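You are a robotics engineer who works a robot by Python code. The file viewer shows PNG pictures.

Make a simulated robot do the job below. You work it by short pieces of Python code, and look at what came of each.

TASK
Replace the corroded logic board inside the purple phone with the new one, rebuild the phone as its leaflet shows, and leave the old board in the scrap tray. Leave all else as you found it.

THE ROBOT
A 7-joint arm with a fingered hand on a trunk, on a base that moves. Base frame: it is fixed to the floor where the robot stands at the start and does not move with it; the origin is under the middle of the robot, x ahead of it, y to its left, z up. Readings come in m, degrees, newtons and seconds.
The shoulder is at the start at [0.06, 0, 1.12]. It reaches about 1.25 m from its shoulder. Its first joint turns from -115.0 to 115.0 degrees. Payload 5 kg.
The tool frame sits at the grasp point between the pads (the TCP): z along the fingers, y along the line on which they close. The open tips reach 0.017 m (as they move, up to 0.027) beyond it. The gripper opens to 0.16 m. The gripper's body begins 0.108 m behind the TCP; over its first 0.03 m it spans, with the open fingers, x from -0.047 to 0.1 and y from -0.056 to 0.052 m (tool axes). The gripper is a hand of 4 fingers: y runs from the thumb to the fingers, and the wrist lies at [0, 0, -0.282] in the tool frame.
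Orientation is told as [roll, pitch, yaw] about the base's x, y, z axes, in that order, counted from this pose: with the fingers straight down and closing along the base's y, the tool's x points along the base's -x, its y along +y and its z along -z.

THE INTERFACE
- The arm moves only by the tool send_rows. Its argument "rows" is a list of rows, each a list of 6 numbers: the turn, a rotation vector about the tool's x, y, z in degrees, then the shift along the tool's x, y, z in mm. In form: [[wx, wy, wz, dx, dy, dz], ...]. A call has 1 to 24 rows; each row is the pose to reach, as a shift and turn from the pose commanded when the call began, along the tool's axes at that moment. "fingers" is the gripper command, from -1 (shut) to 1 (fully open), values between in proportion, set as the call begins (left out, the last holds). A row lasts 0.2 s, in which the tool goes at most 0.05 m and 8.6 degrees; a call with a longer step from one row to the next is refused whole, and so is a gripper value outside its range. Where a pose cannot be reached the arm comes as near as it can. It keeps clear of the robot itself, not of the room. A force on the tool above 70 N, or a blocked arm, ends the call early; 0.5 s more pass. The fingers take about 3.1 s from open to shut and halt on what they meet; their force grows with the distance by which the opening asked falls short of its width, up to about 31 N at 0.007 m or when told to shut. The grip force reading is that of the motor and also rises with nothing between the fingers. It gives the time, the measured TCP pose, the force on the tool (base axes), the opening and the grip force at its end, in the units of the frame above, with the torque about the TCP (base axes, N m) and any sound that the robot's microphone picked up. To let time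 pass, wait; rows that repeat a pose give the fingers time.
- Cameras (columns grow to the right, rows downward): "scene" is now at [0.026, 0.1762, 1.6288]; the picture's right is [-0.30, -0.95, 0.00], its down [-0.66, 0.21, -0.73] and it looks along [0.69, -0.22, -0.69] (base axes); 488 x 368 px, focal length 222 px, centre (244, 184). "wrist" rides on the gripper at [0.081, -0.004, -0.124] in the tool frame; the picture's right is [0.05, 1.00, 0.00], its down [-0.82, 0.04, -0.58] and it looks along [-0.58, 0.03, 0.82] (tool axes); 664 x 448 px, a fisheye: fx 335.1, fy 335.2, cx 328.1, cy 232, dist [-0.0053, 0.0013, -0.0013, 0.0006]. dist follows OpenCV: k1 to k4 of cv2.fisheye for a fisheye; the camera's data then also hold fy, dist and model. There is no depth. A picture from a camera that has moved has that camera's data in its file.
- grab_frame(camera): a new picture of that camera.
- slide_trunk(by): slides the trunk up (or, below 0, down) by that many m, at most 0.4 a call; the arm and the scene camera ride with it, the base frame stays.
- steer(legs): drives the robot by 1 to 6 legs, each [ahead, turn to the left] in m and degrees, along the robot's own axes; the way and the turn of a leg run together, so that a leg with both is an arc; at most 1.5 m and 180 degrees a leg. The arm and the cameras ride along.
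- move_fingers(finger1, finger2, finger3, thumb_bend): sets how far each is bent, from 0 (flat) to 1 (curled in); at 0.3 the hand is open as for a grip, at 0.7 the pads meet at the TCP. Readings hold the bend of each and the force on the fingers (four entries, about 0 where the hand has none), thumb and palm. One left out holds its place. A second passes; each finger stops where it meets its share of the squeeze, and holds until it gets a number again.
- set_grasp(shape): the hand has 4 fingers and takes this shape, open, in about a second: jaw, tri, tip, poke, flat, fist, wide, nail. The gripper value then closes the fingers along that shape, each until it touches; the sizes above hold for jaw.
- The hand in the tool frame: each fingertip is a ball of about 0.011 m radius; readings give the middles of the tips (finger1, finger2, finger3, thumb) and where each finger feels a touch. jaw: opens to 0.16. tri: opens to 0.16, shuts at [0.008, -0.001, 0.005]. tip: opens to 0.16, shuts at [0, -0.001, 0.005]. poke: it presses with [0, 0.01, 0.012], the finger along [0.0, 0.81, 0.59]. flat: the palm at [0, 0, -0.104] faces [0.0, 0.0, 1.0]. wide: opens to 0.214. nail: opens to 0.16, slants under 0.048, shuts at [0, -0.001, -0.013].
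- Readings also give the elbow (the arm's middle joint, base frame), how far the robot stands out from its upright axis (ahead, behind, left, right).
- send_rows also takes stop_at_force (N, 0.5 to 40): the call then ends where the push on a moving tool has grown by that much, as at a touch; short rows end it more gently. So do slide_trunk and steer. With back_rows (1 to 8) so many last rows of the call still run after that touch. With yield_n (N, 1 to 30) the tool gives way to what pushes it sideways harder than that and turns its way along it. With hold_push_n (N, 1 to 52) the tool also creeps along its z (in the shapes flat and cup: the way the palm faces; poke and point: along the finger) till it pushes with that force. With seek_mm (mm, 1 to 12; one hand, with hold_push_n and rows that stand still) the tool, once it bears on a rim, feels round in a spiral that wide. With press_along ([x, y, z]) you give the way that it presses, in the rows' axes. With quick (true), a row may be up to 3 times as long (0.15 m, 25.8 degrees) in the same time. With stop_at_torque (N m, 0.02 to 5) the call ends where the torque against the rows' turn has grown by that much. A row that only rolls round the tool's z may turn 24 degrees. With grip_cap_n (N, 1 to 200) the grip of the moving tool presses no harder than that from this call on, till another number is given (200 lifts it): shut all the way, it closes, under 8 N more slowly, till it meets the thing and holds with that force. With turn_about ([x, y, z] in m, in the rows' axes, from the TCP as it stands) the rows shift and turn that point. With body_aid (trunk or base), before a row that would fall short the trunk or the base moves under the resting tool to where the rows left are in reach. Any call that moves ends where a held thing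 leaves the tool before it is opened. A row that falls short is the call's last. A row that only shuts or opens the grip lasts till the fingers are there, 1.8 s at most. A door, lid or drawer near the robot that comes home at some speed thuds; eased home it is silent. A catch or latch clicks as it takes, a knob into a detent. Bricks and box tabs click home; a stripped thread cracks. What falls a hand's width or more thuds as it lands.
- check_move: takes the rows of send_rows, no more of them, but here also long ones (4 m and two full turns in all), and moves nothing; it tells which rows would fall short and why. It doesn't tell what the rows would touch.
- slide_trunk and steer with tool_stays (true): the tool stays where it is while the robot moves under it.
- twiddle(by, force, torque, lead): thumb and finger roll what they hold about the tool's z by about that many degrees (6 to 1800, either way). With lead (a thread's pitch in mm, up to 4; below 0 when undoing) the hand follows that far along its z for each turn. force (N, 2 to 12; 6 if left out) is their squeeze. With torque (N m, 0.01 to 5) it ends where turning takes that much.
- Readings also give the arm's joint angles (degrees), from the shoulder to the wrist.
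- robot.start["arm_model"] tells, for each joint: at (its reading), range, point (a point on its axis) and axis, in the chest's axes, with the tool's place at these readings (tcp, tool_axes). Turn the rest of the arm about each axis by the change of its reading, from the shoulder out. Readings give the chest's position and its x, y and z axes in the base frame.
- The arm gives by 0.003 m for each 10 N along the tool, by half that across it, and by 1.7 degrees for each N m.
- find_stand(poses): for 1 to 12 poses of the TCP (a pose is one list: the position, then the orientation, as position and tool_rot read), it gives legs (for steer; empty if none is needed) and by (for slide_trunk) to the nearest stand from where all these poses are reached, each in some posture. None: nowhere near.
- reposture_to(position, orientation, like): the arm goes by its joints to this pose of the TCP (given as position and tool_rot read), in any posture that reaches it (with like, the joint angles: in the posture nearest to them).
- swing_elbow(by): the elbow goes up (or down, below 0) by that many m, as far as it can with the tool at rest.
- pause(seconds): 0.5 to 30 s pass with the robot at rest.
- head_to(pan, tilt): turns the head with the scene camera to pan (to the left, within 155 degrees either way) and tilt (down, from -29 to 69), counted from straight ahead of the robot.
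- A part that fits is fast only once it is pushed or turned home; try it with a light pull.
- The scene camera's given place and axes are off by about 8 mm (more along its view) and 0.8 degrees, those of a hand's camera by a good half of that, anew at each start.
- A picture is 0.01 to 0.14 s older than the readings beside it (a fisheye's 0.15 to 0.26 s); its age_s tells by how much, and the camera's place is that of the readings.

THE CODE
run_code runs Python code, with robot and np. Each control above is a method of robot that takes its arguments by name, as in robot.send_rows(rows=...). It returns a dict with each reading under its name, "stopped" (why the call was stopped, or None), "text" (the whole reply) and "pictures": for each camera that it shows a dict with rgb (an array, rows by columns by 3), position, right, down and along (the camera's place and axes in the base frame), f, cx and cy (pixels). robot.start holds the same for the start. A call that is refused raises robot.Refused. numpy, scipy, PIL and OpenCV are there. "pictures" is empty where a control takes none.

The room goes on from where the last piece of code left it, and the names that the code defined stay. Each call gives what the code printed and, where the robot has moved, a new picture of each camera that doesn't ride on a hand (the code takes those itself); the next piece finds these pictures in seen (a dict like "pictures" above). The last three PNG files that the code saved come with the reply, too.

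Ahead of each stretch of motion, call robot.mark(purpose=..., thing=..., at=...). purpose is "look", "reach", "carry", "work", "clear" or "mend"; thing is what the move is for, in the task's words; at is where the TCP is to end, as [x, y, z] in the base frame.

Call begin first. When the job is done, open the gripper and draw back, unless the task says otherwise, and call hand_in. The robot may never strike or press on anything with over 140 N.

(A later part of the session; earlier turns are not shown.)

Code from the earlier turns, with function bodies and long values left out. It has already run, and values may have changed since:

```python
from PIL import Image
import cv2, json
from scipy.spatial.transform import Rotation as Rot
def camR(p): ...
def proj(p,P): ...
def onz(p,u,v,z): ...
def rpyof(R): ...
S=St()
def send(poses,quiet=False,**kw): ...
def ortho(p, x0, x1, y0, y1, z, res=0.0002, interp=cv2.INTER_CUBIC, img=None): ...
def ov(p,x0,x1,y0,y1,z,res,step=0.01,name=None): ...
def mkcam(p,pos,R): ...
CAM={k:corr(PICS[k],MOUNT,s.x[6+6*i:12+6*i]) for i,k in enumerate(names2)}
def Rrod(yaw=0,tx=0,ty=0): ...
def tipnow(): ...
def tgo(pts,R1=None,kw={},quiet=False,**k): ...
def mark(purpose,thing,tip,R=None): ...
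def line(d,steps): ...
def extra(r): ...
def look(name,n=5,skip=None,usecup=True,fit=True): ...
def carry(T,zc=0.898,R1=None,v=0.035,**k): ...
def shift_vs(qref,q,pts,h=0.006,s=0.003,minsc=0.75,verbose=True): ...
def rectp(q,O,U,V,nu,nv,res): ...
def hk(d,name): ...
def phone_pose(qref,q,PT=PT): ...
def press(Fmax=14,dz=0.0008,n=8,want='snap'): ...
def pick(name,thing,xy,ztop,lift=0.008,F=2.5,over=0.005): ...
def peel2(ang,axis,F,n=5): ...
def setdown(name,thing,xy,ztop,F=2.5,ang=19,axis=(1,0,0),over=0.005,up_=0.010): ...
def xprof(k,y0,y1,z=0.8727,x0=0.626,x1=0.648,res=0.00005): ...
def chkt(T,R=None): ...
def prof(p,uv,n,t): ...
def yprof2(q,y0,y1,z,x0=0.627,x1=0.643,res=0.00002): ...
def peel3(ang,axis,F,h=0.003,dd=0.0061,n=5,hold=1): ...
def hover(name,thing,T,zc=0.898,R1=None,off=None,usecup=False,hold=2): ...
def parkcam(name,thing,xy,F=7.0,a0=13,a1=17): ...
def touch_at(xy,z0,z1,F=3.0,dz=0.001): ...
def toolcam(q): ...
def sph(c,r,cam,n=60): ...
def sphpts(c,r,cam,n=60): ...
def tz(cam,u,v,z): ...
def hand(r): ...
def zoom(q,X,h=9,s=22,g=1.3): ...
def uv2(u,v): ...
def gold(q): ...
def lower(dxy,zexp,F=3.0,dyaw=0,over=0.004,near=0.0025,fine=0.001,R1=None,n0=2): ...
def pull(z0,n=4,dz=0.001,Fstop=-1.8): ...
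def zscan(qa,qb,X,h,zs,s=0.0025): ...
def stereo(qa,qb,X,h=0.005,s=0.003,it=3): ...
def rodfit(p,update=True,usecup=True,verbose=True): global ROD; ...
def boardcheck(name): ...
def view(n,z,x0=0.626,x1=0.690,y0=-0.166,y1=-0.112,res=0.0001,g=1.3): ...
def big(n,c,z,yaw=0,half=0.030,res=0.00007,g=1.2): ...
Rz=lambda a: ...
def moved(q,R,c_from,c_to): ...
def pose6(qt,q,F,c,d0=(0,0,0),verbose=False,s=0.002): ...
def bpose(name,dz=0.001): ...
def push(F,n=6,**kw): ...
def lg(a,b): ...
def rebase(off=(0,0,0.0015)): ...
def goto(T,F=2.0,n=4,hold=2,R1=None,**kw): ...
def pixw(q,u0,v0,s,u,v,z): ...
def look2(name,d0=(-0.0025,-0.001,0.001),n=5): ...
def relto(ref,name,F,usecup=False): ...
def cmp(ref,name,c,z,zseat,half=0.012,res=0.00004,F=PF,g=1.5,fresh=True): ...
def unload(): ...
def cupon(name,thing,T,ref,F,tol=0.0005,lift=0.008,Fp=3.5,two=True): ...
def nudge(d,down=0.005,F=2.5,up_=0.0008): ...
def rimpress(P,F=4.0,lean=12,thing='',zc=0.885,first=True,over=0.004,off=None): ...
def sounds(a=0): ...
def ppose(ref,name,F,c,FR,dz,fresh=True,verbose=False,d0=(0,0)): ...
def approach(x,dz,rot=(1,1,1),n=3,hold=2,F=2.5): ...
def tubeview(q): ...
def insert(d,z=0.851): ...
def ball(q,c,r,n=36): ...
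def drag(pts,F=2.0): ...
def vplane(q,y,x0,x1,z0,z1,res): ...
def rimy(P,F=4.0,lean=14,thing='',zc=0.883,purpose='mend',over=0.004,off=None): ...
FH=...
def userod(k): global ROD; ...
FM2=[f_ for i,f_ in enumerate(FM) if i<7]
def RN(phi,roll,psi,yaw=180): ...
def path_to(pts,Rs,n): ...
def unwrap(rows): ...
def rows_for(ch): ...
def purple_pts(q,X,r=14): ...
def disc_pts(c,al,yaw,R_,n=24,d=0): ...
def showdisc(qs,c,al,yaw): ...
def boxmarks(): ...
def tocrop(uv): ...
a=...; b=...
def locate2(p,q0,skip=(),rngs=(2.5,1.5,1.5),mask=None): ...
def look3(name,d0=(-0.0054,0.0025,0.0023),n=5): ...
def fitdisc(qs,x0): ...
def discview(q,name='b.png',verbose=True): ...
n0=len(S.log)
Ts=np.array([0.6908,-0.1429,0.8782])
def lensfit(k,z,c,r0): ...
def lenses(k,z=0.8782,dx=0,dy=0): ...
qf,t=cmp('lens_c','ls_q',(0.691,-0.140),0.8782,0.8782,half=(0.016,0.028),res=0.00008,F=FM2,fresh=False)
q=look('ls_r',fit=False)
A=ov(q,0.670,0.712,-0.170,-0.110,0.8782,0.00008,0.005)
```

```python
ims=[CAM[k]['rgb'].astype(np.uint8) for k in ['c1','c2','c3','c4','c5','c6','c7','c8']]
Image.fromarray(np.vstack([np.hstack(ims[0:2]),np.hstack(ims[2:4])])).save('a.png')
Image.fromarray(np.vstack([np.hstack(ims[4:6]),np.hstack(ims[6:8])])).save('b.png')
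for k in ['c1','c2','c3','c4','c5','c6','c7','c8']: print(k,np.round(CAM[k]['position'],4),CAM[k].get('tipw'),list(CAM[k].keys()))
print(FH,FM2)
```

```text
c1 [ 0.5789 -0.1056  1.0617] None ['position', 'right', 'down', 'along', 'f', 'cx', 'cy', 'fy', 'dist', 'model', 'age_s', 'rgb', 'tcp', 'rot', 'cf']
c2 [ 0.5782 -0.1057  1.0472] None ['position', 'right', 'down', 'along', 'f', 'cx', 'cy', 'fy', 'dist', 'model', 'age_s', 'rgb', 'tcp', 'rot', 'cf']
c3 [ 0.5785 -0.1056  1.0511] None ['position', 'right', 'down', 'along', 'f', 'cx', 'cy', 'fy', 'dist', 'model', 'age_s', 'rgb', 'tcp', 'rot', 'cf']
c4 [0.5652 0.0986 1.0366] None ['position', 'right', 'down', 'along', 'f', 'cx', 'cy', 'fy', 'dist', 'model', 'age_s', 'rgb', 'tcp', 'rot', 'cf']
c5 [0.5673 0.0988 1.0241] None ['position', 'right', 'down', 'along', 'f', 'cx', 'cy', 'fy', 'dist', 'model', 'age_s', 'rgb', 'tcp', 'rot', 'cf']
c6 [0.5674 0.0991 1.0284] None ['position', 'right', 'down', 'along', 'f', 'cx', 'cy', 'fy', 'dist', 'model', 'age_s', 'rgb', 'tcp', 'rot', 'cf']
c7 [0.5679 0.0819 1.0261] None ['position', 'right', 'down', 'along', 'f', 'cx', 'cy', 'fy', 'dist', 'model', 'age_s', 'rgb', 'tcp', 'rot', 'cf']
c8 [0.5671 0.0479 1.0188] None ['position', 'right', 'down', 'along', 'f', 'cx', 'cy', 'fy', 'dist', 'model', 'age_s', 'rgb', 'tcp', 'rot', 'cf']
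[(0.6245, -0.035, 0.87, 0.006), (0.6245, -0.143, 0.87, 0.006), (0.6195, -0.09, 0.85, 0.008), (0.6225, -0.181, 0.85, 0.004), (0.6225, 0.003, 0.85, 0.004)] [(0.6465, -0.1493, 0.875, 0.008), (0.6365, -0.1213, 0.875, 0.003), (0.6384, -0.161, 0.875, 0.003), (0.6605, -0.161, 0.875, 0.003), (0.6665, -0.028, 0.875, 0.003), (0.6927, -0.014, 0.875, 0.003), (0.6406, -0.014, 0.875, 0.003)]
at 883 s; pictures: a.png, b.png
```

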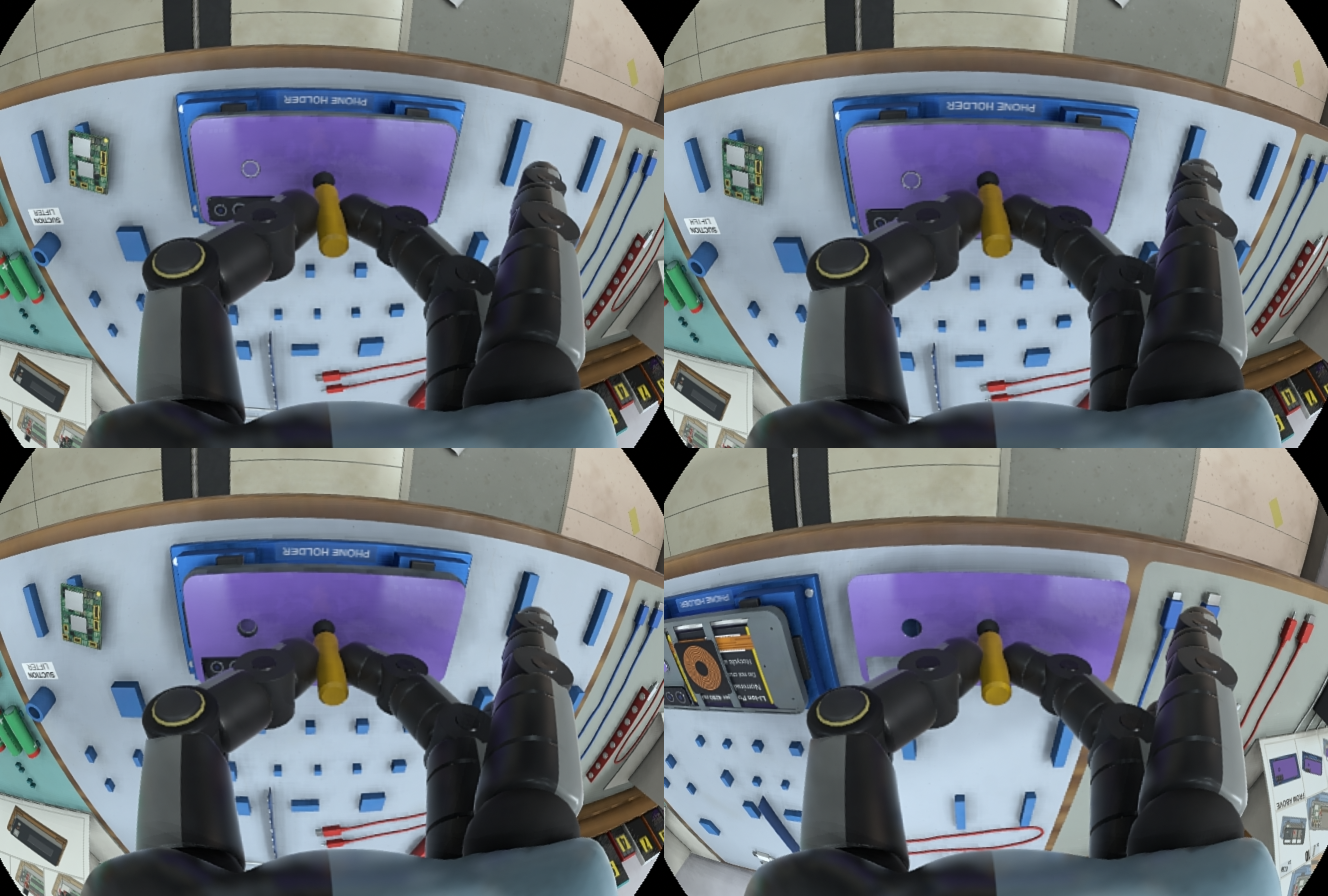

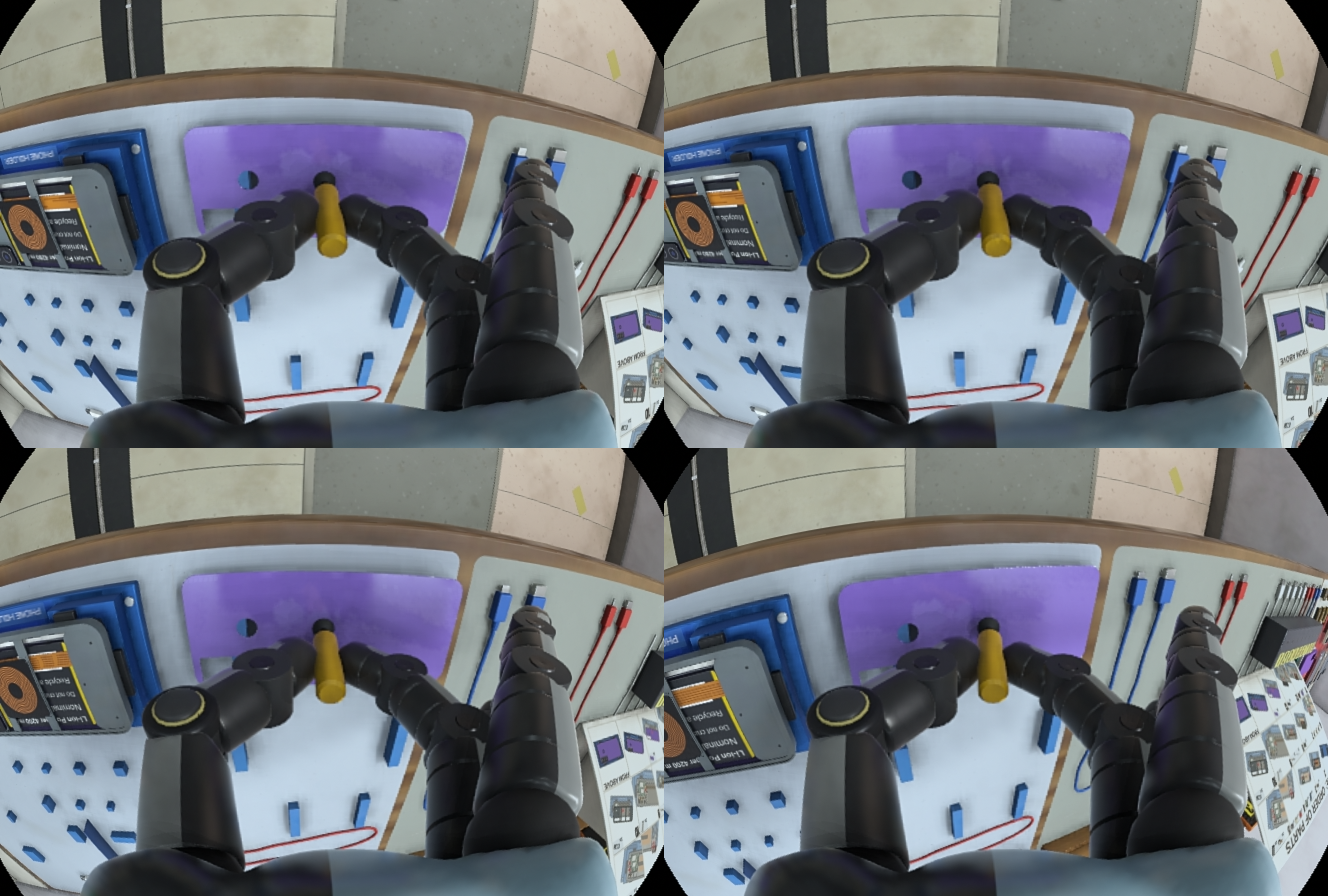

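```python
A=ov(CAM['c1'],0.615,0.715,-0.180,0.005,0.877,0.00015,0.01)
B=ov(CAM['c2'],0.615,0.715,-0.180,0.005,0.877,0.00015,0.01)
Image.fromarray(np.vstack([A,B])).save('a.png')
A=ov(CAM['ls_r'],0.605,0.705,0.025,0.21,0.8535,0.00015,0.01)
B=ov(CAM['c8'],0.605,0.705,0.025,0.21,0.8535,0.00015,0.01)
Image.fromarray(np.vstack([A,B])).save('b.png')
```

```text
at 883 s; pictures: a.png, b.png
```

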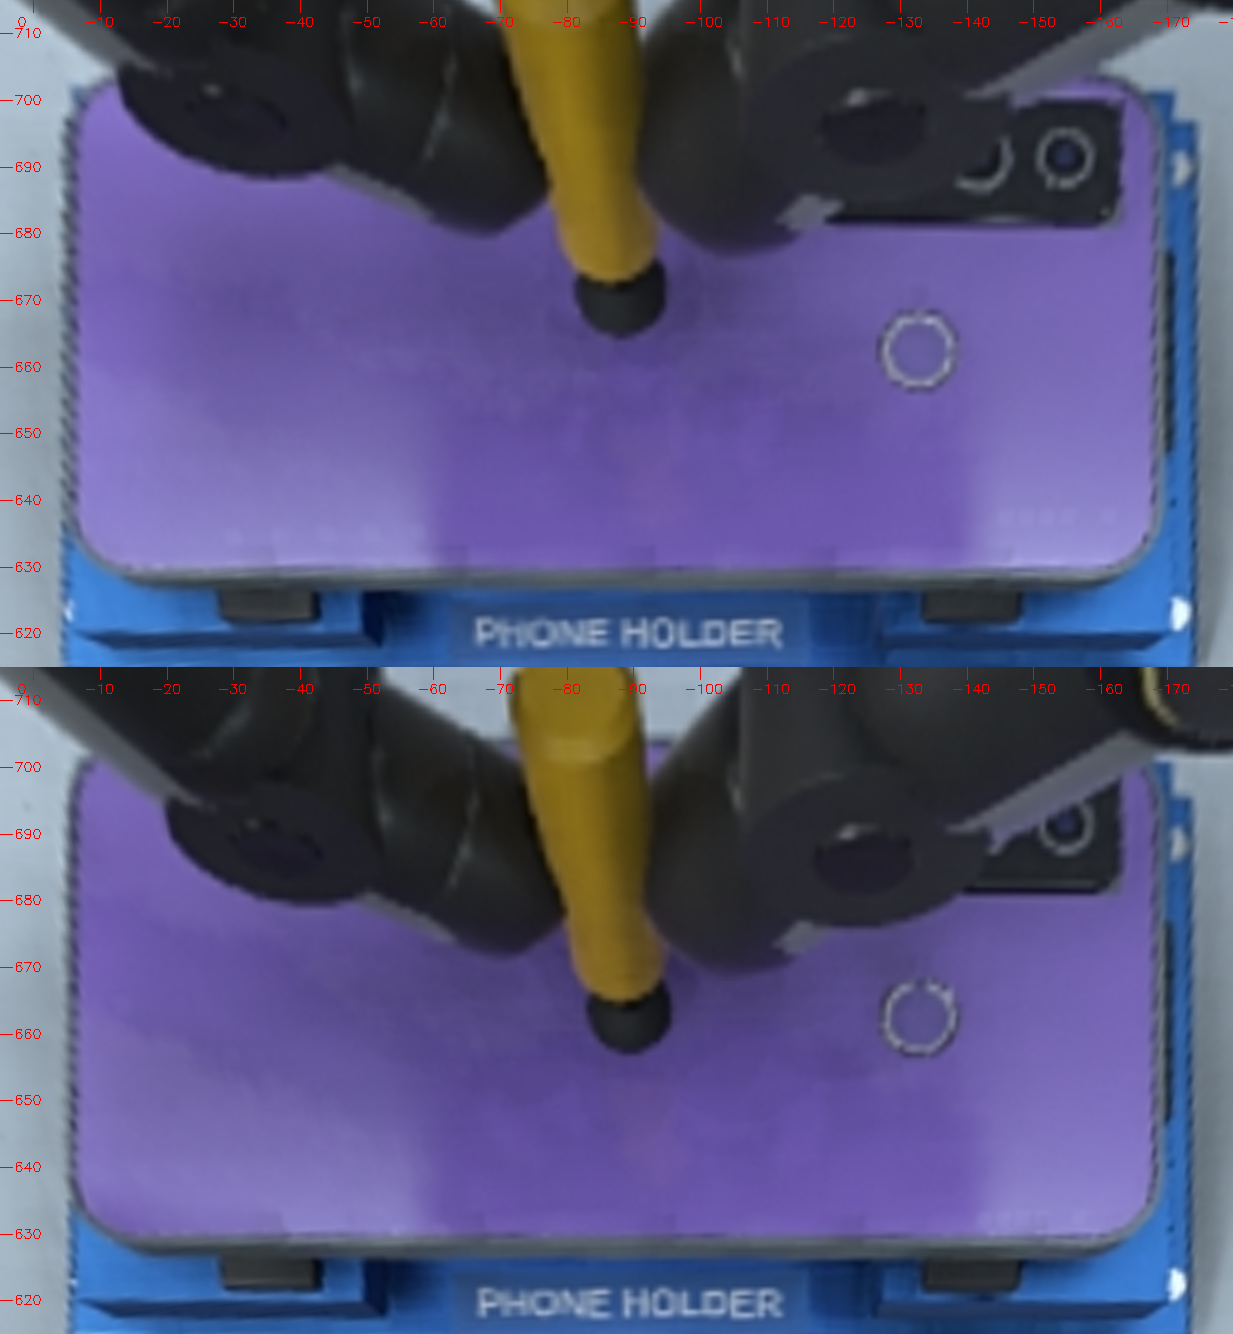

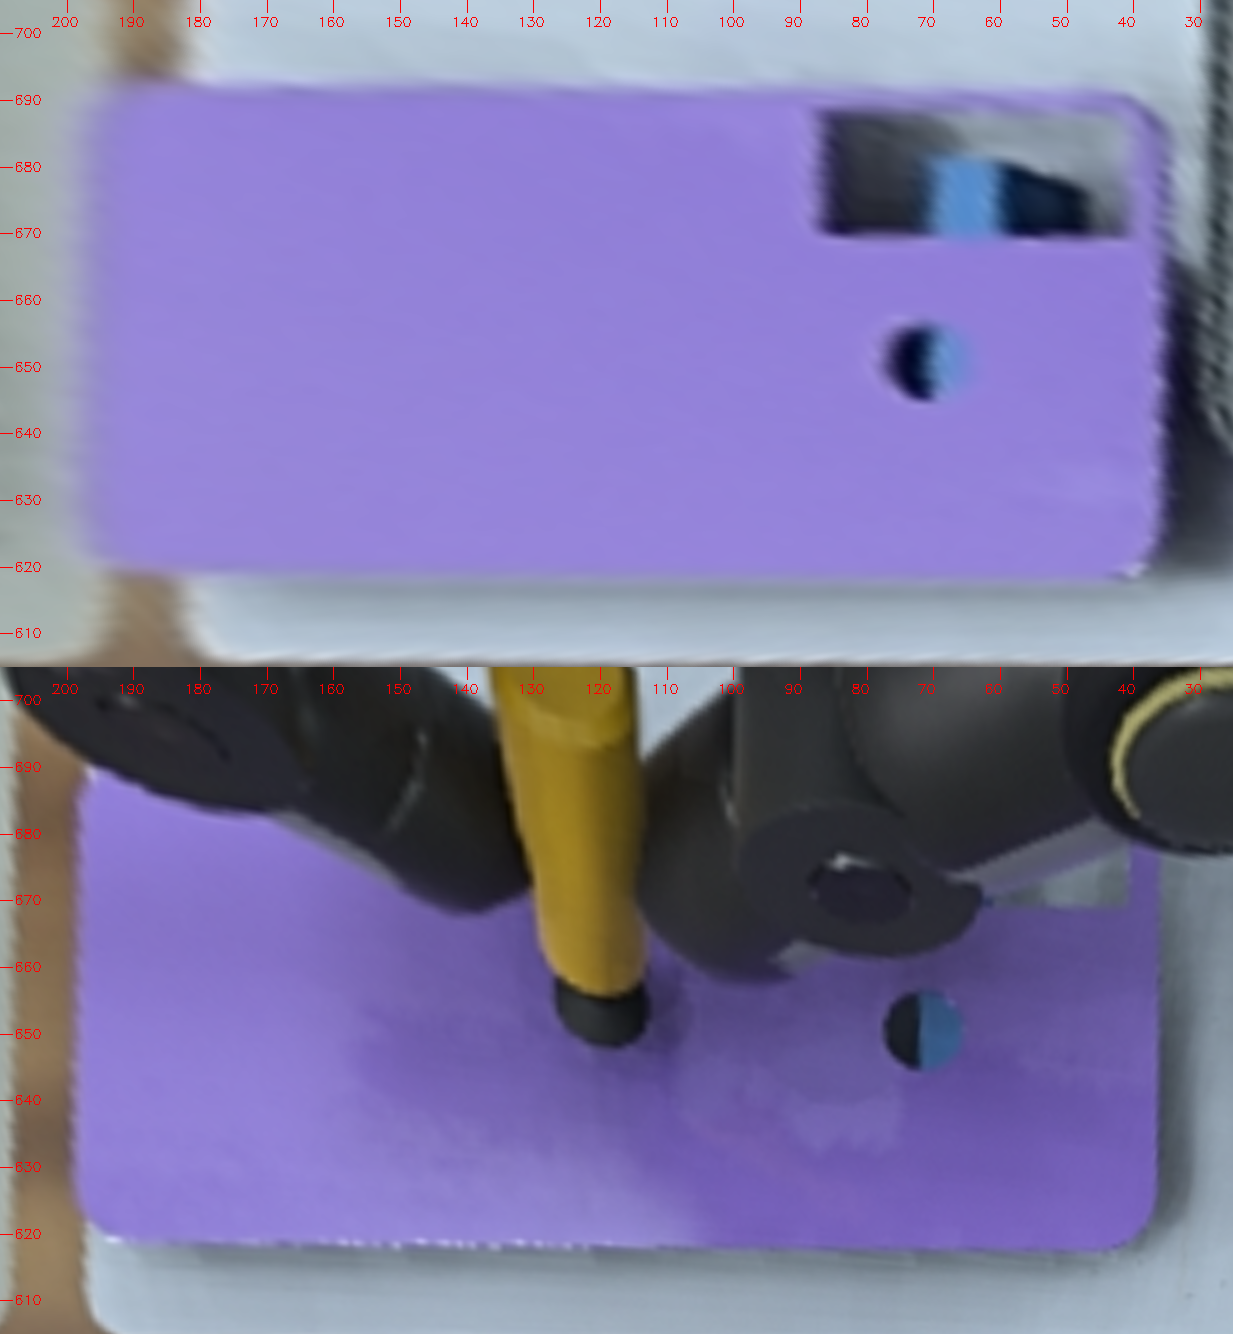

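```python
unload()
n0=len(S.log)
Tc=np.array([0.6547,0.1185,0.8535]); R1=Rrod(0,0,0)
mark('reach','back cover',Tc,R1)
t0=tipnow(); S.off=np.array([0.001,-0.0005,0.001])
T=Tc+[0,0,0.008]-S.off
r=tgo([t0+[0,0,0.018],[T[0],T[1],0.893],T],R1,v=0.04,rad=0.015,quiet=True,Rspan=(0.08,0.7),hold=2); print(r['force'],extra(r))
q=look('bc_h',fit=True)
A=ov(q,0.605,0.705,0.025,0.21,0.8535,0.00015,0.01)
Image.fromarray(A).save('a.png'); Image.fromarray(q['rgb'].astype(np.uint8)).save('b.png'); sounds(n0)
```

```text
[-1.0, 0.2, -0.8] []
rod tip [ 4.15 -2.03 39.15] pitch 5.12 roll -6.21 med 0.11 pinch x 1.10
loc n 271 med 0.115 d [-0.93 -2.81  2.39] [-0.2  -0.15  0.2 ]
bc_h tip [654.17 115.41 862.89] lean [ 0.42 -0.11] off [ 0.2  -3.55  1.92] ['touch: [-, [-0.0008, 0.0068, 0.0053], -, [0.0007, -0.0058, 0.0035]]']
at 885 s; pictures: scene, a.png, b.png
```

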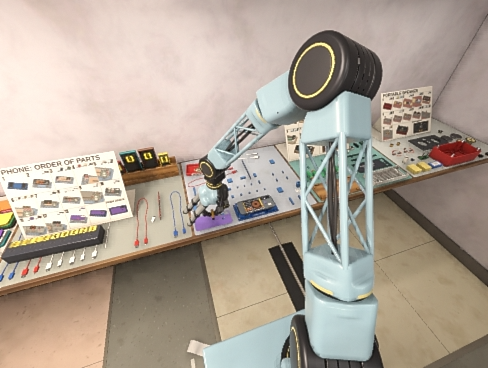

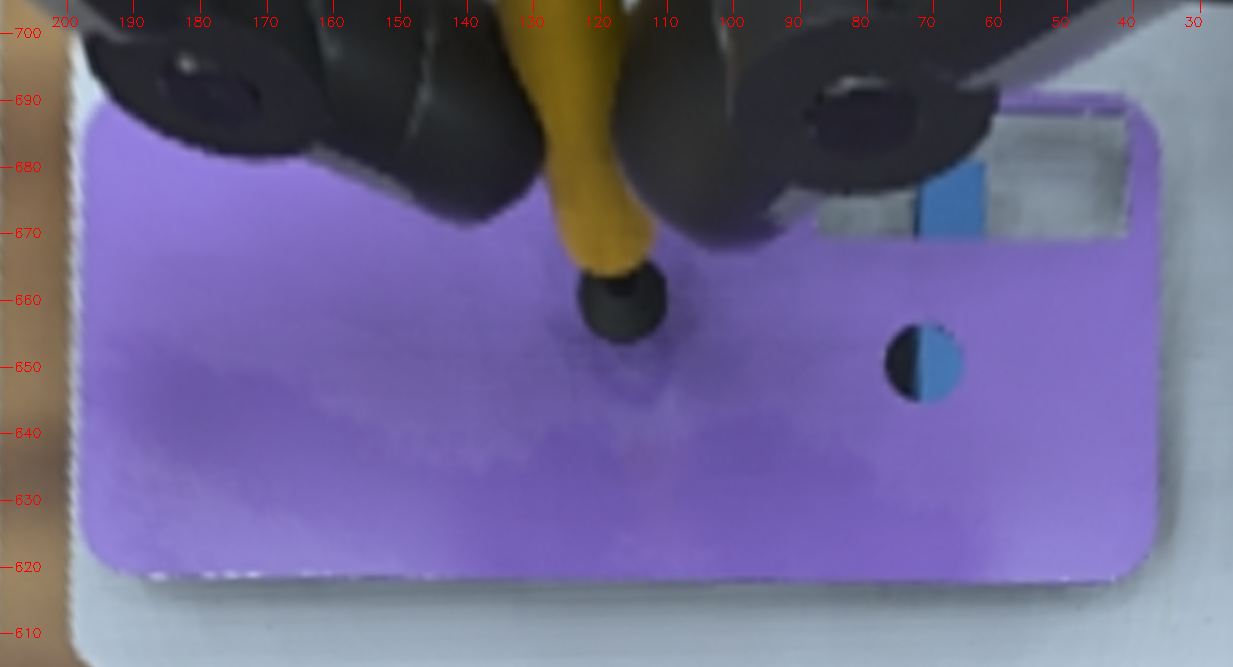

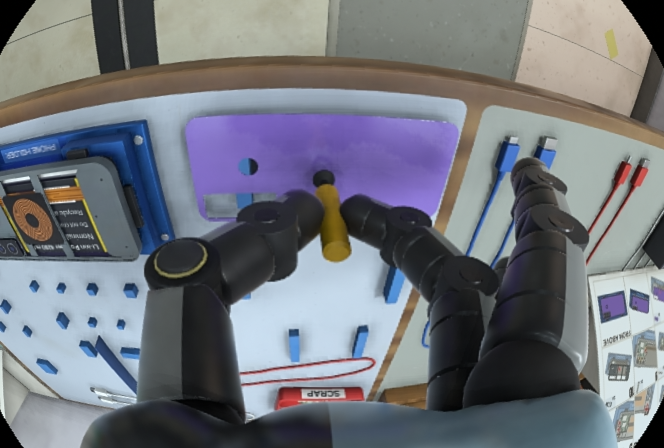

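```python
T=np.array([0.6547,0.1178,0.8535]); d=T-q['tipw']; print(d)
mark('reach','back cover',T)
r=lower(d[:2],0.8535,F=5,near=0.001,n0=2,over=0.006)
q=look('bc_c',fit=False)
A=ov(q,0.605,0.705,0.025,0.21,0.8535,0.00015,0.01)
Image.fromarray(A).save('a.png'); sounds(n0)
```

```text
[ 0.0005  0.0024 -0.0094]
lower: stopped in row 8:  of 10 tip [654.5 121.3 852.5] F [-0.1, -0.5, 0.8] 30.8 []
loc n 279 med 0.129 d [-0.92 -3.25  1.71] [-0.17 -0.24  0.13]
bc_c tip [654.35 118.31 854.03] lean [ 0.48 -0.07] off [-0.15 -3.03  1.49] ['touch: [-, [-0.0015, 0.0066, 0.0041], -, [-0.0004, -0.0059, 0.0032]]']
at 887 s; pictures: scene, a.png
```

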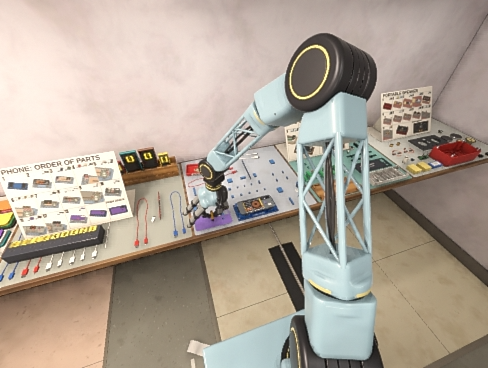

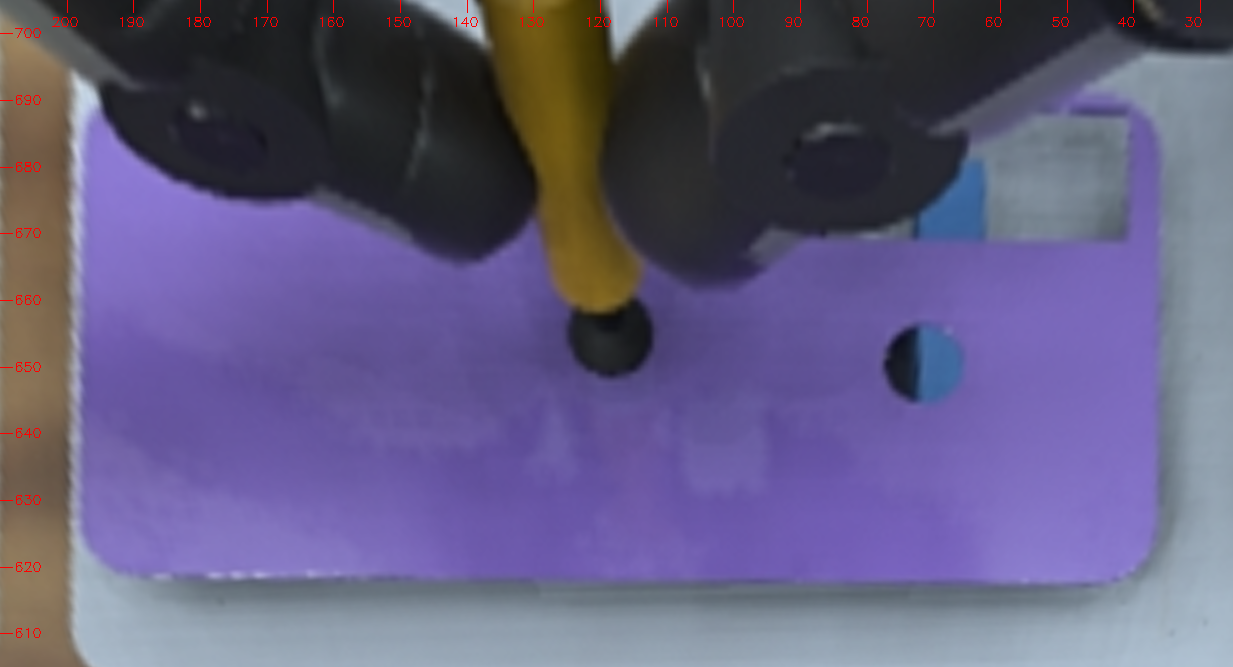

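```python
mark('carry','back cover',tipnow()+[0,0,0.010])
r=send(line([0,0,0.010],[1,1,1.5,2])+[(S.p+[0,0,0.010],S.R)],quiet=True); print(r['force'],extra(r))
q=look('bc_o',fit=False)
zz=0.8535+q['tipw'][2]-CAM['bc_c']['tipw'][2]; print(zz)
A=ov(q,0.605,0.705,0.025,0.21,zz,0.00015,0.01)
Image.fromarray(A).save('a.png'); Image.fromarray(q['rgb'].astype(np.uint8)).save('b.png'); sounds(n0)
```

```text
[-0.6, 0.9, 0.0] []
loc n 271 med 0.122 d [ 0.5  -2.02  0.95] [-0.16 -0.1   0.18]
bc_o tip [654.44 118.55 861.16] lean [ 0.48 -0.06] off [-0.06 -2.79 -1.38] ['touch: [-, [-0.0013, 0.0064, 0.0045], -, [0.0001, -0.0063, 0.0038]]']
0.8606303140541705
at 888 s; pictures: scene, a.png, b.png
```

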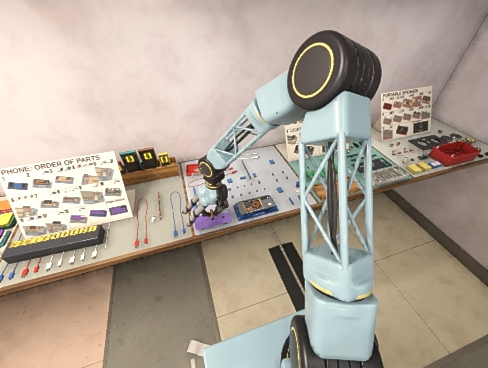

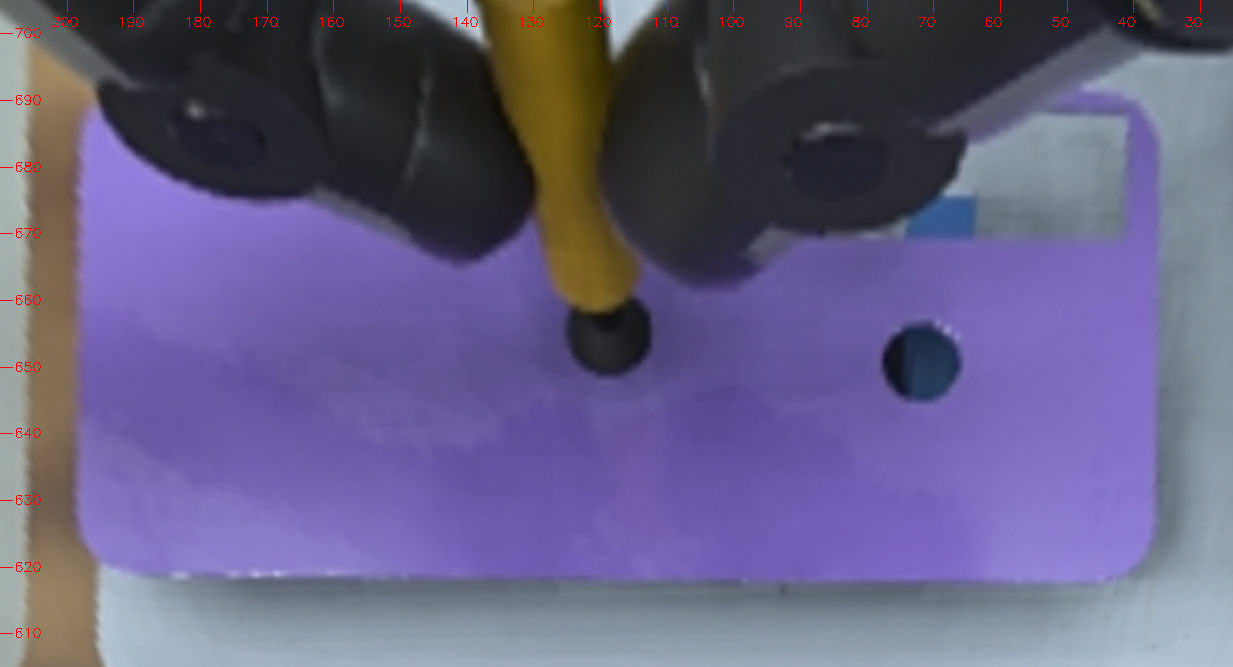

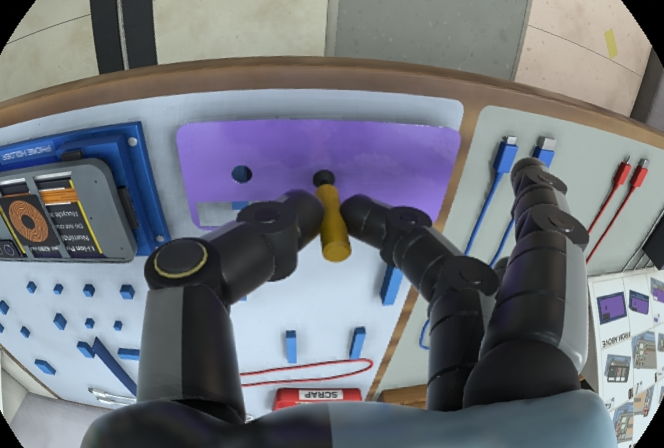

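```python
Ts=np.array([0.6656,-0.0859,0.8775]); R1=Rot.from_euler('z',0.55,degrees=True).as_matrix()@S.R
S.p-=[0,0,0.002]; S.off=np.array((0.0005,0.0,0.0018))
mark('carry','back cover',Ts,R1)
r=carry(Ts+[0,0,0.007],0.895,R1,v=0.03,hold=2); print(r['force'],extra(r))
q=look('bc_p',fit=False)
d=shift_vs(CAM['c2'],q,FH,verbose=True,minsc=0.6); print(d)
qf=mkcam(q,q['position']-d,camR(q))
zz=0.8535+q['tipw'][2]-CAM['bc_c']['tipw'][2]; print(zz)
A=ov(qf,0.615,0.715,-0.180,0.005,zz,0.00015,0.01)
B=ov(CAM['c2'],0.615,0.715,-0.180,0.005,0.877,0.00015,0.01)
Image.fromarray(np.vstack([A,B])).save('a.png'); Image.fromarray(q['rgb'].astype(np.uint8)).save('b.png'); sounds(n0)
```

```text
[-0.5, 0.0, -1.0] []
loc n 237 med 0.181 d [-0.49 -0.87  1.63] [ 0.05 -0.11  0.27]
bc_p tip [665.82 -87.3  884.09] lean [0.43 0.28] off [ 0.72 -1.4   1.39] ['touch: [-, [-0.001, 0.0067, 0.0046], -, [-0.0002, -0.006, 0.0042]]']
    [624.5 -35.  870. ] [-0.62 -0.38] 0.88
    [ 624.5 -143.   870. ] [-0.21  0.  ] 0.92
    [619.5 -90.  850. ] [-0.1 -0.2] 0.95
    [ 622.5 -181.   850. ] [-0.16 -0.16] 0.92
    [622.5   3.  850. ] [-0.13 -1.06] 0.97
[-0.0002 -0.0002  0.    ]
0.8835656134152414
at 891 s; pictures: scene, a.png, b.png
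```

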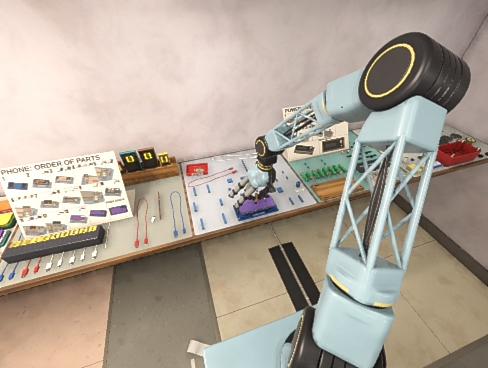

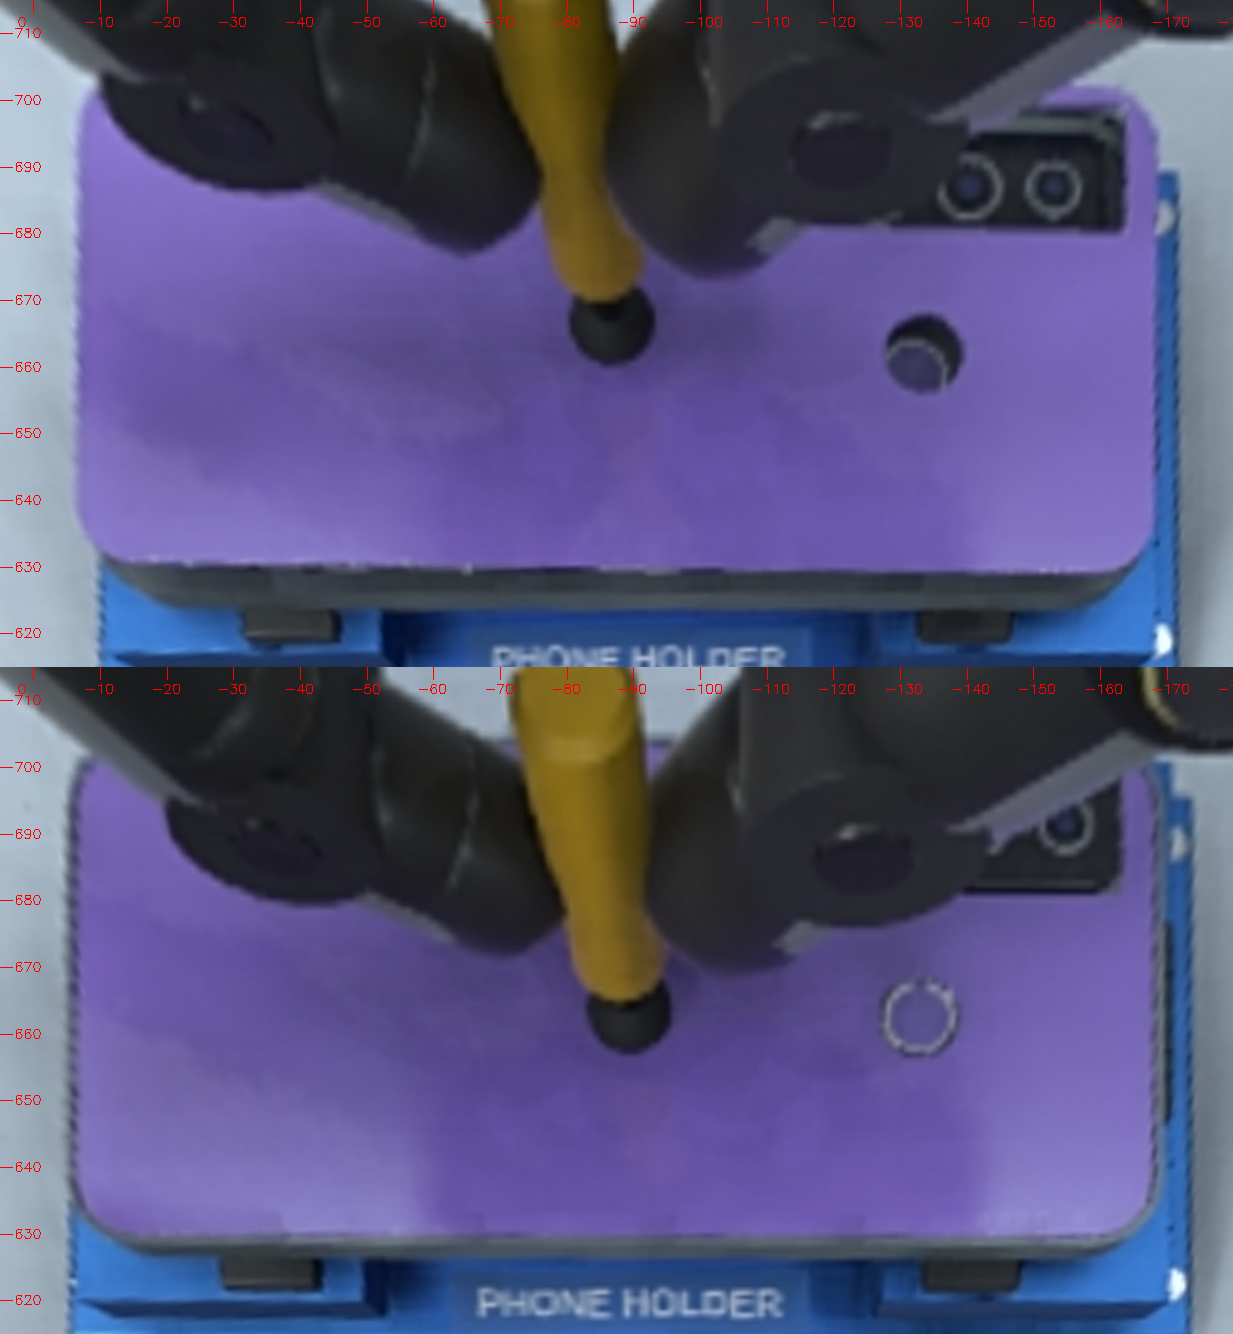

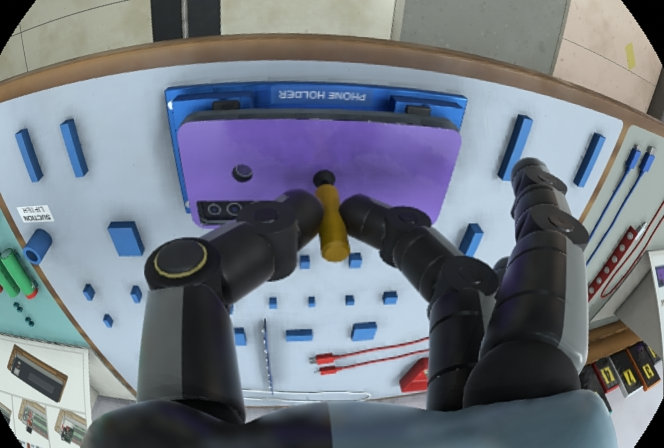

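```python
print(r['position'],r['tool_rot'],rpyof(S.R))
for k in ['bc_c','bc_o','bc_p']: print(k,np.round(rpyof(CAM[k]['cmd'][1]),2),np.round(CAM[k]['rot'],2), np.round(np.degrees(Rot.from_matrix(camR(CAM[k])@camR(CAM['bc_c']).T).as_rotvec()),2))
```

```text
[0.667, -0.0872, 0.9215] [6.4, -5.4, 0.3] [ 5.9637 -5.5141  0.2626]
bc_c [ 5.96 -5.51 -0.29] [ 6.2 -5.4 -0.3] [-0. -0.  0.]
bc_o [ 5.96 -5.51 -0.29] [ 6.2 -5.4 -0.4] [ 0.01  0.   -0.02]
bc_p [ 5.96 -5.51  0.26] [ 6.4 -5.4  0.3] [0.34 0.04 0.64]
at 891 s; pictures: none, as the robot has not moved
```

```python
from scipy.ndimage import map_coordinates, gaussian_filter, gaussian_filter1d
from scipy.optimize import least_squares
def cover_pts(P):
    """outline samples (cover frame, origin in its middle) with outward normals"""
    W,L,hx,hy,hr,wx0,wx1,wy0=P; pts=[]
    for y in np.arange(-0.068,0.0681,0.004): pts.append((-W,y,-1,0,0))
    for x in np.arange(-0.026,0.0261,0.003): pts.append((x,L,0,1,1)); pts.append((x,-L,0,-1,2))
    for a in np.linspace(0,2*np.pi,20,endpoint=False): pts.append((hx+hr*np.cos(a),hy+hr*np.sin(a),-np.cos(a),-np.sin(a),3))
    for y in np.arange(-0.074,-0.034,0.003): pts.append((wx0,y,1,0,4))
    for x in np.arange(0.017,0.0311,0.002): pts.append((x,wy0,0,1,5))
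    for y in np.arange(-0.072,-0.063,0.002): pts.append((W,y,1,0,6))
    return np.array(pts)
P0=[0.0368,0.0807,-0.0043,-0.0453,0.0058,0.0143,0.0335,-0.0762]
def cover_edges(k,c,rv,P=P0,rng=0.002):
    im=k['rgb'].astype(float); pur=np.clip(np.minimum(im[...,0]-im[...,1],(im[...,2]-im[...,1])/2),0,None)
    m=cover_pts(P); R=Rot.from_rotvec(rv).as_matrix(); out=[]
    s=np.linspace(-rng,rng,81)
    for i,(x,y,nx,ny,g) in enumerate(m):
        W=(np.c_[x+nx*s,y+ny*s,0*s]@R.T)+c; uv=proj(k,W)
        col=np.stack([map_coordinates(im[...,j],[uv[:,1],uv[:,0]],order=3) for j in range(3)],1)
        cin=col[:12].mean(0); 
        if not(cin[2]-cin[1]>35 and cin[0]-cin[1]>5): continue
        dd=np.linalg.norm(gaussian_filter1d(col,3,axis=0,order=1),axis=1); dd[:10]=0; dd[-8:]=0
        th=dd.max()
        if th<1.0: continue
        js=[j for j in range(11,72) if dd[j]>=dd[j-1] and dd[j]>=dd[j+1] and dd[j]>0.5*th]
        if not js: continue
        out.append((i,uv[js[0]]))
    return out
def cover_res(k,ed,c,rv,P):
    m=cover_pts(P); R=Rot.from_rotvec(rv).as_matrix(); idx=[e[0] for e in ed]; uv=np.array([e[1] for e in ed]); m=m[idx]
    a=proj(k,np.c_[m[:,0],m[:,1],0*m[:,0]]@R.T+c); b=proj(k,np.c_[m[:,0]-m[:,3]*1e-4,m[:,1]+m[:,2]*1e-4,0*m[:,0]]@R.T+c)
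    t=(b-a)/np.linalg.norm(b-a,axis=1)[:,None]; return (uv-a)[:,0]*t[:,1]-(uv-a)[:,1]*t[:,0]
# shape from the parked, level cover
k=CAM['bc_h']; c=np.array([0.655,0.1169,0.8538]); rv=np.radians([0,0,-0.5]); P=np.array(P0)
for it in range(3):
    ed=cover_edges(k,c,rv,P)
    f_=lambda v: np.r_[cover_res(k,ed,np.r_[v[:2],c[2]],[0,0,v[2]],v[3:]),(v[3:]-P0)*100]
    s_=least_squares(f_,np.r_[c[:2],rv[2],P],loss='soft_l1',f_scale=0.2,x_scale=1e-3); c[:2]=s_.x[:2]; rv[2]=s_.x[2]; P=s_.x[3:]
print(np.round(c*1000,2),np.degrees(rv),np.round(P*1000,2),np.median(np.abs(s_.fun)),len(ed))
PC=P.copy()
def cover_fit(k,c,rv=(0,0,0),zw=300,tw=0,show=True,name=''):
    c=np.array(c,float); rv=np.radians(np.array(rv,float)); z0=c[2]
    for it in range(3):
        ed=cover_edges(k,c,rv,PC)
        s_=least_squares(lambda v: np.r_[cover_res(k,ed,v[:3],v[3:],PC),(v[2]-z0)*zw,v[3:5]*tw],np.r_[c,rv],loss='soft_l1',f_scale=0.2,x_scale=[1e-3]*3+[1e-2]*3); c=s_.x[:3]; rv=s_.x[3:]
    if show: print(name,'centre',np.round(c*1000,2),'rot',np.round(np.degrees(rv),2),'res',round(np.median(np.abs(s_.fun)),2),len(ed))
    return c,rv
cover_fit(CAM['bc_h'],(0.655,0.1169,0.8538),name='bc_h')
cover_fit(CAM['bc_c'],(0.655,0.1169,0.8538),name='bc_c')
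cover_fit(CAM['bc_o'],(0.655,0.1171,0.861),name='bc_o')
cover_fit(qf,(0.6666,-0.0877,0.8838),name='bc_p')
for kk in ['c1','c2']: cover_fit(CAM[kk],(0.6666,-0.0875,0.877),name=kk); cover_fit(CAM[kk],(0.6666,-0.0875,0.877),name=kk,zw=3000,tw=1000)
cover_fit(CAM['c3'],(0.6666,-0.0875,0.881),name='c3')
```

```text
[654.84 117.47 853.8 ] [ 0.      0.     -0.4342] [ 36.73  81.05  -4.05 -46.     5.88  14.84  33.5  -76.77] 0.16424912643306855 107
bc_h centre [654.65 117.5  854.4 ] rot [ 0.42 -0.04 -0.36] res 0.16 111
bc_c centre [654.83 117.5  853.22] rot [-0.5   0.68 -0.64] res 0.2 113
bc_o centre [654.97 117.78 860.39] rot [-0.44  0.29 -0.56] res 0.19 114
bc_p centre [666.8  -87.6  882.95] rot [ 0.48 -0.17 -0.32] res 0.27 117
c1 centre [666.97 -87.21 875.57] rot [0.36 0.27 0.07] res 0.29 113
c1 centre [666.94 -87.01 875.72] rot [ 0.    0.   -0.08] res 0.31 113
c2 centre [666.96 -87.44 875.84] rot [0.8  0.14 0.26] res 0.26 108
c2 centre [666.83 -87.01 876.1 ] rot [ 0.01  0.   -0.09] res 0.29 106
c3 centre [666.87 -86.68 880.51] rot [-0.45  0.72 -0.09] res 0.21 108
at 891 s; pictures: none, as the robot has not moved
```

```python
print(np.round(qf['position'],4))
def cover_edges_mm(k,z,c=(0.6668,-0.0873),yaw=0):
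    ed=cover_edges(k,np.r_[c,z],np.radians([0,0,yaw]),PC); m=cover_pts(PC); out={}
    for i,uv in ed:
        w=onz(k,uv[0],uv[1],z); out.setdefault(int(m[i,4]),[]).append(w[:2]*1000)
    for g,v in out.items():
        v=np.array(v)
        if g in(0,4,6):
            a=np.polyfit(v[:,1]-v[:,1].mean(),v[:,0],1); print(' g',g,len(v),'x %.2f at y %.1f slope deg %.2f rms %.2f'%(a[1],v[:,1].mean(),np.degrees(a[0]),np.std(v[:,0]-np.polyval(a,v[:,1]-v[:,1].mean()))))
        elif g==3: 
            s_=least_squares(lambda p: np.linalg.norm(v-p[:2],axis=1)-p[2],np.r_[v.mean(0),5.8],loss='soft_l1',f_scale=0.1); print(' hole',len(v),np.round(s_.x,2))
        else:
            a=np.polyfit(v[:,0]-v[:,0].mean(),v[:,1],1); print(' g',g,len(v),'y %.2f at x %.1f slope deg %.2f rms %.2f'%(a[1],v[:,0].mean(),np.degrees(a[0]),np.std(v[:,1]-np.polyval(a,v[:,0]-v[:,0].mean()))))
for nm,k,z,c in [('c1',CAM['c1'],0.877,None),('c2',CAM['c2'],0.877,None),('bc_p',qf,0.8836,None),('bc_o',CAM['bc_o'],0.8606,(0.655,0.1177)),('bc_h',CAM['bc_h'],0.8535,(0.655,0.1175))]:
    print(nm); cover_edges_mm(k,z) if c is None else cover_edges_mm(k,z,c,-0.5)
a=CAM['bc_o']['rgb'][100:250,160:480]; b=CAM['bc_p']['rgb'][100:250,160:480]
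Image.fromarray(np.vstack([cv2.resize(np.clip(x,0,255).astype(np.uint8),None,fx=4,fy=4,interpolation=cv2.INTER_CUBIC) for x in (a,b)])).save('a.png')
```

```text
[ 0.5654 -0.1096  1.0474]
c1
 g 0 34 x 629.88 at y -85.5 slope deg 0.06 rms 0.28
 g 1 17 y -6.69 at x 665.1 slope deg -0.09 rms 0.18
 g 2 18 y -167.89 at x 666.3 slope deg 0.34 rms 0.61
 hole 20 [ 662.79 -132.92    6.1 ]
 g 4 14 x 681.00 at y -141.8 slope deg 0.41 rms 0.39
 g 5 7 y -163.14 at x 691.8 slope deg -1.54 rms 0.16
 g 6 3 x 702.72 at y -157.3 slope deg 4.29 rms 0.02
c2
 g 0 35 x 629.90 at y -87.3 slope deg 0.04 rms 0.20
 g 1 18 y -6.46 at x 666.3 slope deg -0.10 rms 0.35
 g 2 18 y -168.23 at x 666.3 slope deg -0.29 rms 0.91
 hole 20 [ 662.28 -133.3     5.84]
 g 4 8 x 681.06 at y -150.8 slope deg -1.50 rms 0.26
 g 5 8 y -163.17 at x 690.8 slope deg 0.88 rms 0.14
bc_p
 g 0 35 x 629.72 at y -87.3 slope deg 0.59 rms 0.23
 g 1 18 y -6.50 at x 666.3 slope deg -0.40 rms 0.24
 g 2 18 y -168.31 at x 666.3 slope deg -1.05 rms 0.19
 hole 20 [ 661.91 -133.45    5.81]
 g 4 12 x 680.84 at y -138.8 slope deg 1.24 rms 0.24
 g 5 8 y -163.81 at x 690.8 slope deg -0.59 rms 0.19
numpy/lib/_polynomial_impl.py:674: RuntimeWarning: invalid value encountered in divide
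  lhs /= scale
Traceback (most recent call last):
  File "code475", line 15, in <module>
    print(nm); cover_edges_mm(k,z) if c is None else cover_edges_mm(k,z,c,-0.5)
               ~~~~~~~~~~~~~~^^^^^
  File "code475", line 9, in cover_edges_mm
    a=np.polyfit(v[:,1]-v[:,1].mean(),v[:,0],1); print(' g',g,len(v),'x %.2f at y %.1f slope deg %.2f rms %.2f'%(a[1],v[:,1].mean(),np.degrees(a[0]),np.std(v[:,0]-np.polyval(a,v[:,1]-v[:,1].mean()))))
numpy.linalg.LinAlgError: SVD did not converge in Linear Least Squares
at 891 s; pictures: none, as the robot has not moved
```

```python
def cover_edges_mm(k,z,c=(0.6668,-0.0873),yaw=0):
    ed=cover_edges(k,np.r_[c,z],np.radians([0,0,yaw]),PC); m=cover_pts(PC); out={}
    for i,uv in ed:
        w=onz(k,uv[0],uv[1],z); out.setdefault(int(m[i,4]),[]).append(w[:2]*1000)
    for g,v in out.items():
        v=np.array(v)
        if len(v)<3: continue
        if g in(0,4,6):
            a=np.polyfit(v[:,1]-v[:,1].mean(),v[:,0],1); print(' g',g,len(v),'x %.2f at y %.1f slope deg %.2f rms %.2f'%(a[1],v[:,1].mean(),np.degrees(a[0]),np.std(v[:,0]-np.polyval(a,v[:,1]-v[:,1].mean()))))
        elif g==3: 
            s_=least_squares(lambda p: np.linalg.norm(v-p[:2],axis=1)-p[2],np.r_[v.mean(0),5.8],loss='soft_l1',f_scale=0.1); print(' hole',len(v),np.round(s_.x,2))
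        else:
            a=np.polyfit(v[:,0]-v[:,0].mean(),v[:,1],1); print(' g',g,len(v),'y %.2f at x %.1f slope deg %.2f rms %.2f'%(a[1],v[:,0].mean(),np.degrees(a[0]),np.std(v[:,1]-np.polyval(a,v[:,0]-v[:,0].mean()))))
for nm,k,z,c in [('bc_o',CAM['bc_o'],0.8606,(0.655,0.1177)),('bc_h',CAM['bc_h'],0.8535,(0.655,0.1175))]:
    print(nm); cover_edges_mm(k,z,c,-0.5)
a=CAM['bc_o']['rgb'][100:250,160:480]; b=CAM['bc_p']['rgb'][100:250,160:480]
ims=[cv2.resize(np.clip(x,0,255).astype(np.uint8),None,fx=4,fy=4,interpolation=cv2.INTER_CUBIC) for x in (a,b)]
Image.fromarray(np.vstack(ims)).save('a.png')
Image.fromarray(((ims[0].astype(int)+ims[1])//2).astype(np.uint8)).save('b.png')
```

```text
bc_o
 g 0 35 x 618.26 at y 118.0 slope deg 0.47 rms 0.25
 g 1 18 y 198.36 at x 655.2 slope deg -0.59 rms 0.10
 g 2 18 y 36.50 at x 653.8 slope deg -0.60 rms 0.11
 hole 20 [650.57  71.87   5.8 ]
 g 4 12 x 669.41 at y 62.3 slope deg 1.19 rms 0.33
 g 5 8 y 41.18 at x 678.3 slope deg 0.38 rms 0.18
 g 6 3 x 691.44 at y 47.4 slope deg 11.25 rms 0.20
bc_h
 g 0 35 x 618.25 at y 117.8 slope deg 0.42 rms 0.23
 g 1 18 y 198.91 at x 655.2 slope deg -0.73 rms 0.83
 g 2 18 y 36.29 at x 653.8 slope deg -0.59 rms 0.13
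 hole 20 [650.6   71.47   5.9 ]
 g 4 9 x 669.36 at y 60.4 slope deg 0.55 rms 0.16
 g 5 8 y 40.48 at x 678.3 slope deg -0.70 rms 0.33
 g 6 5 x 691.30 at y 49.2 slope deg 0.78 rms 0.04
at 891 s; pictures: a.png, b.png
```

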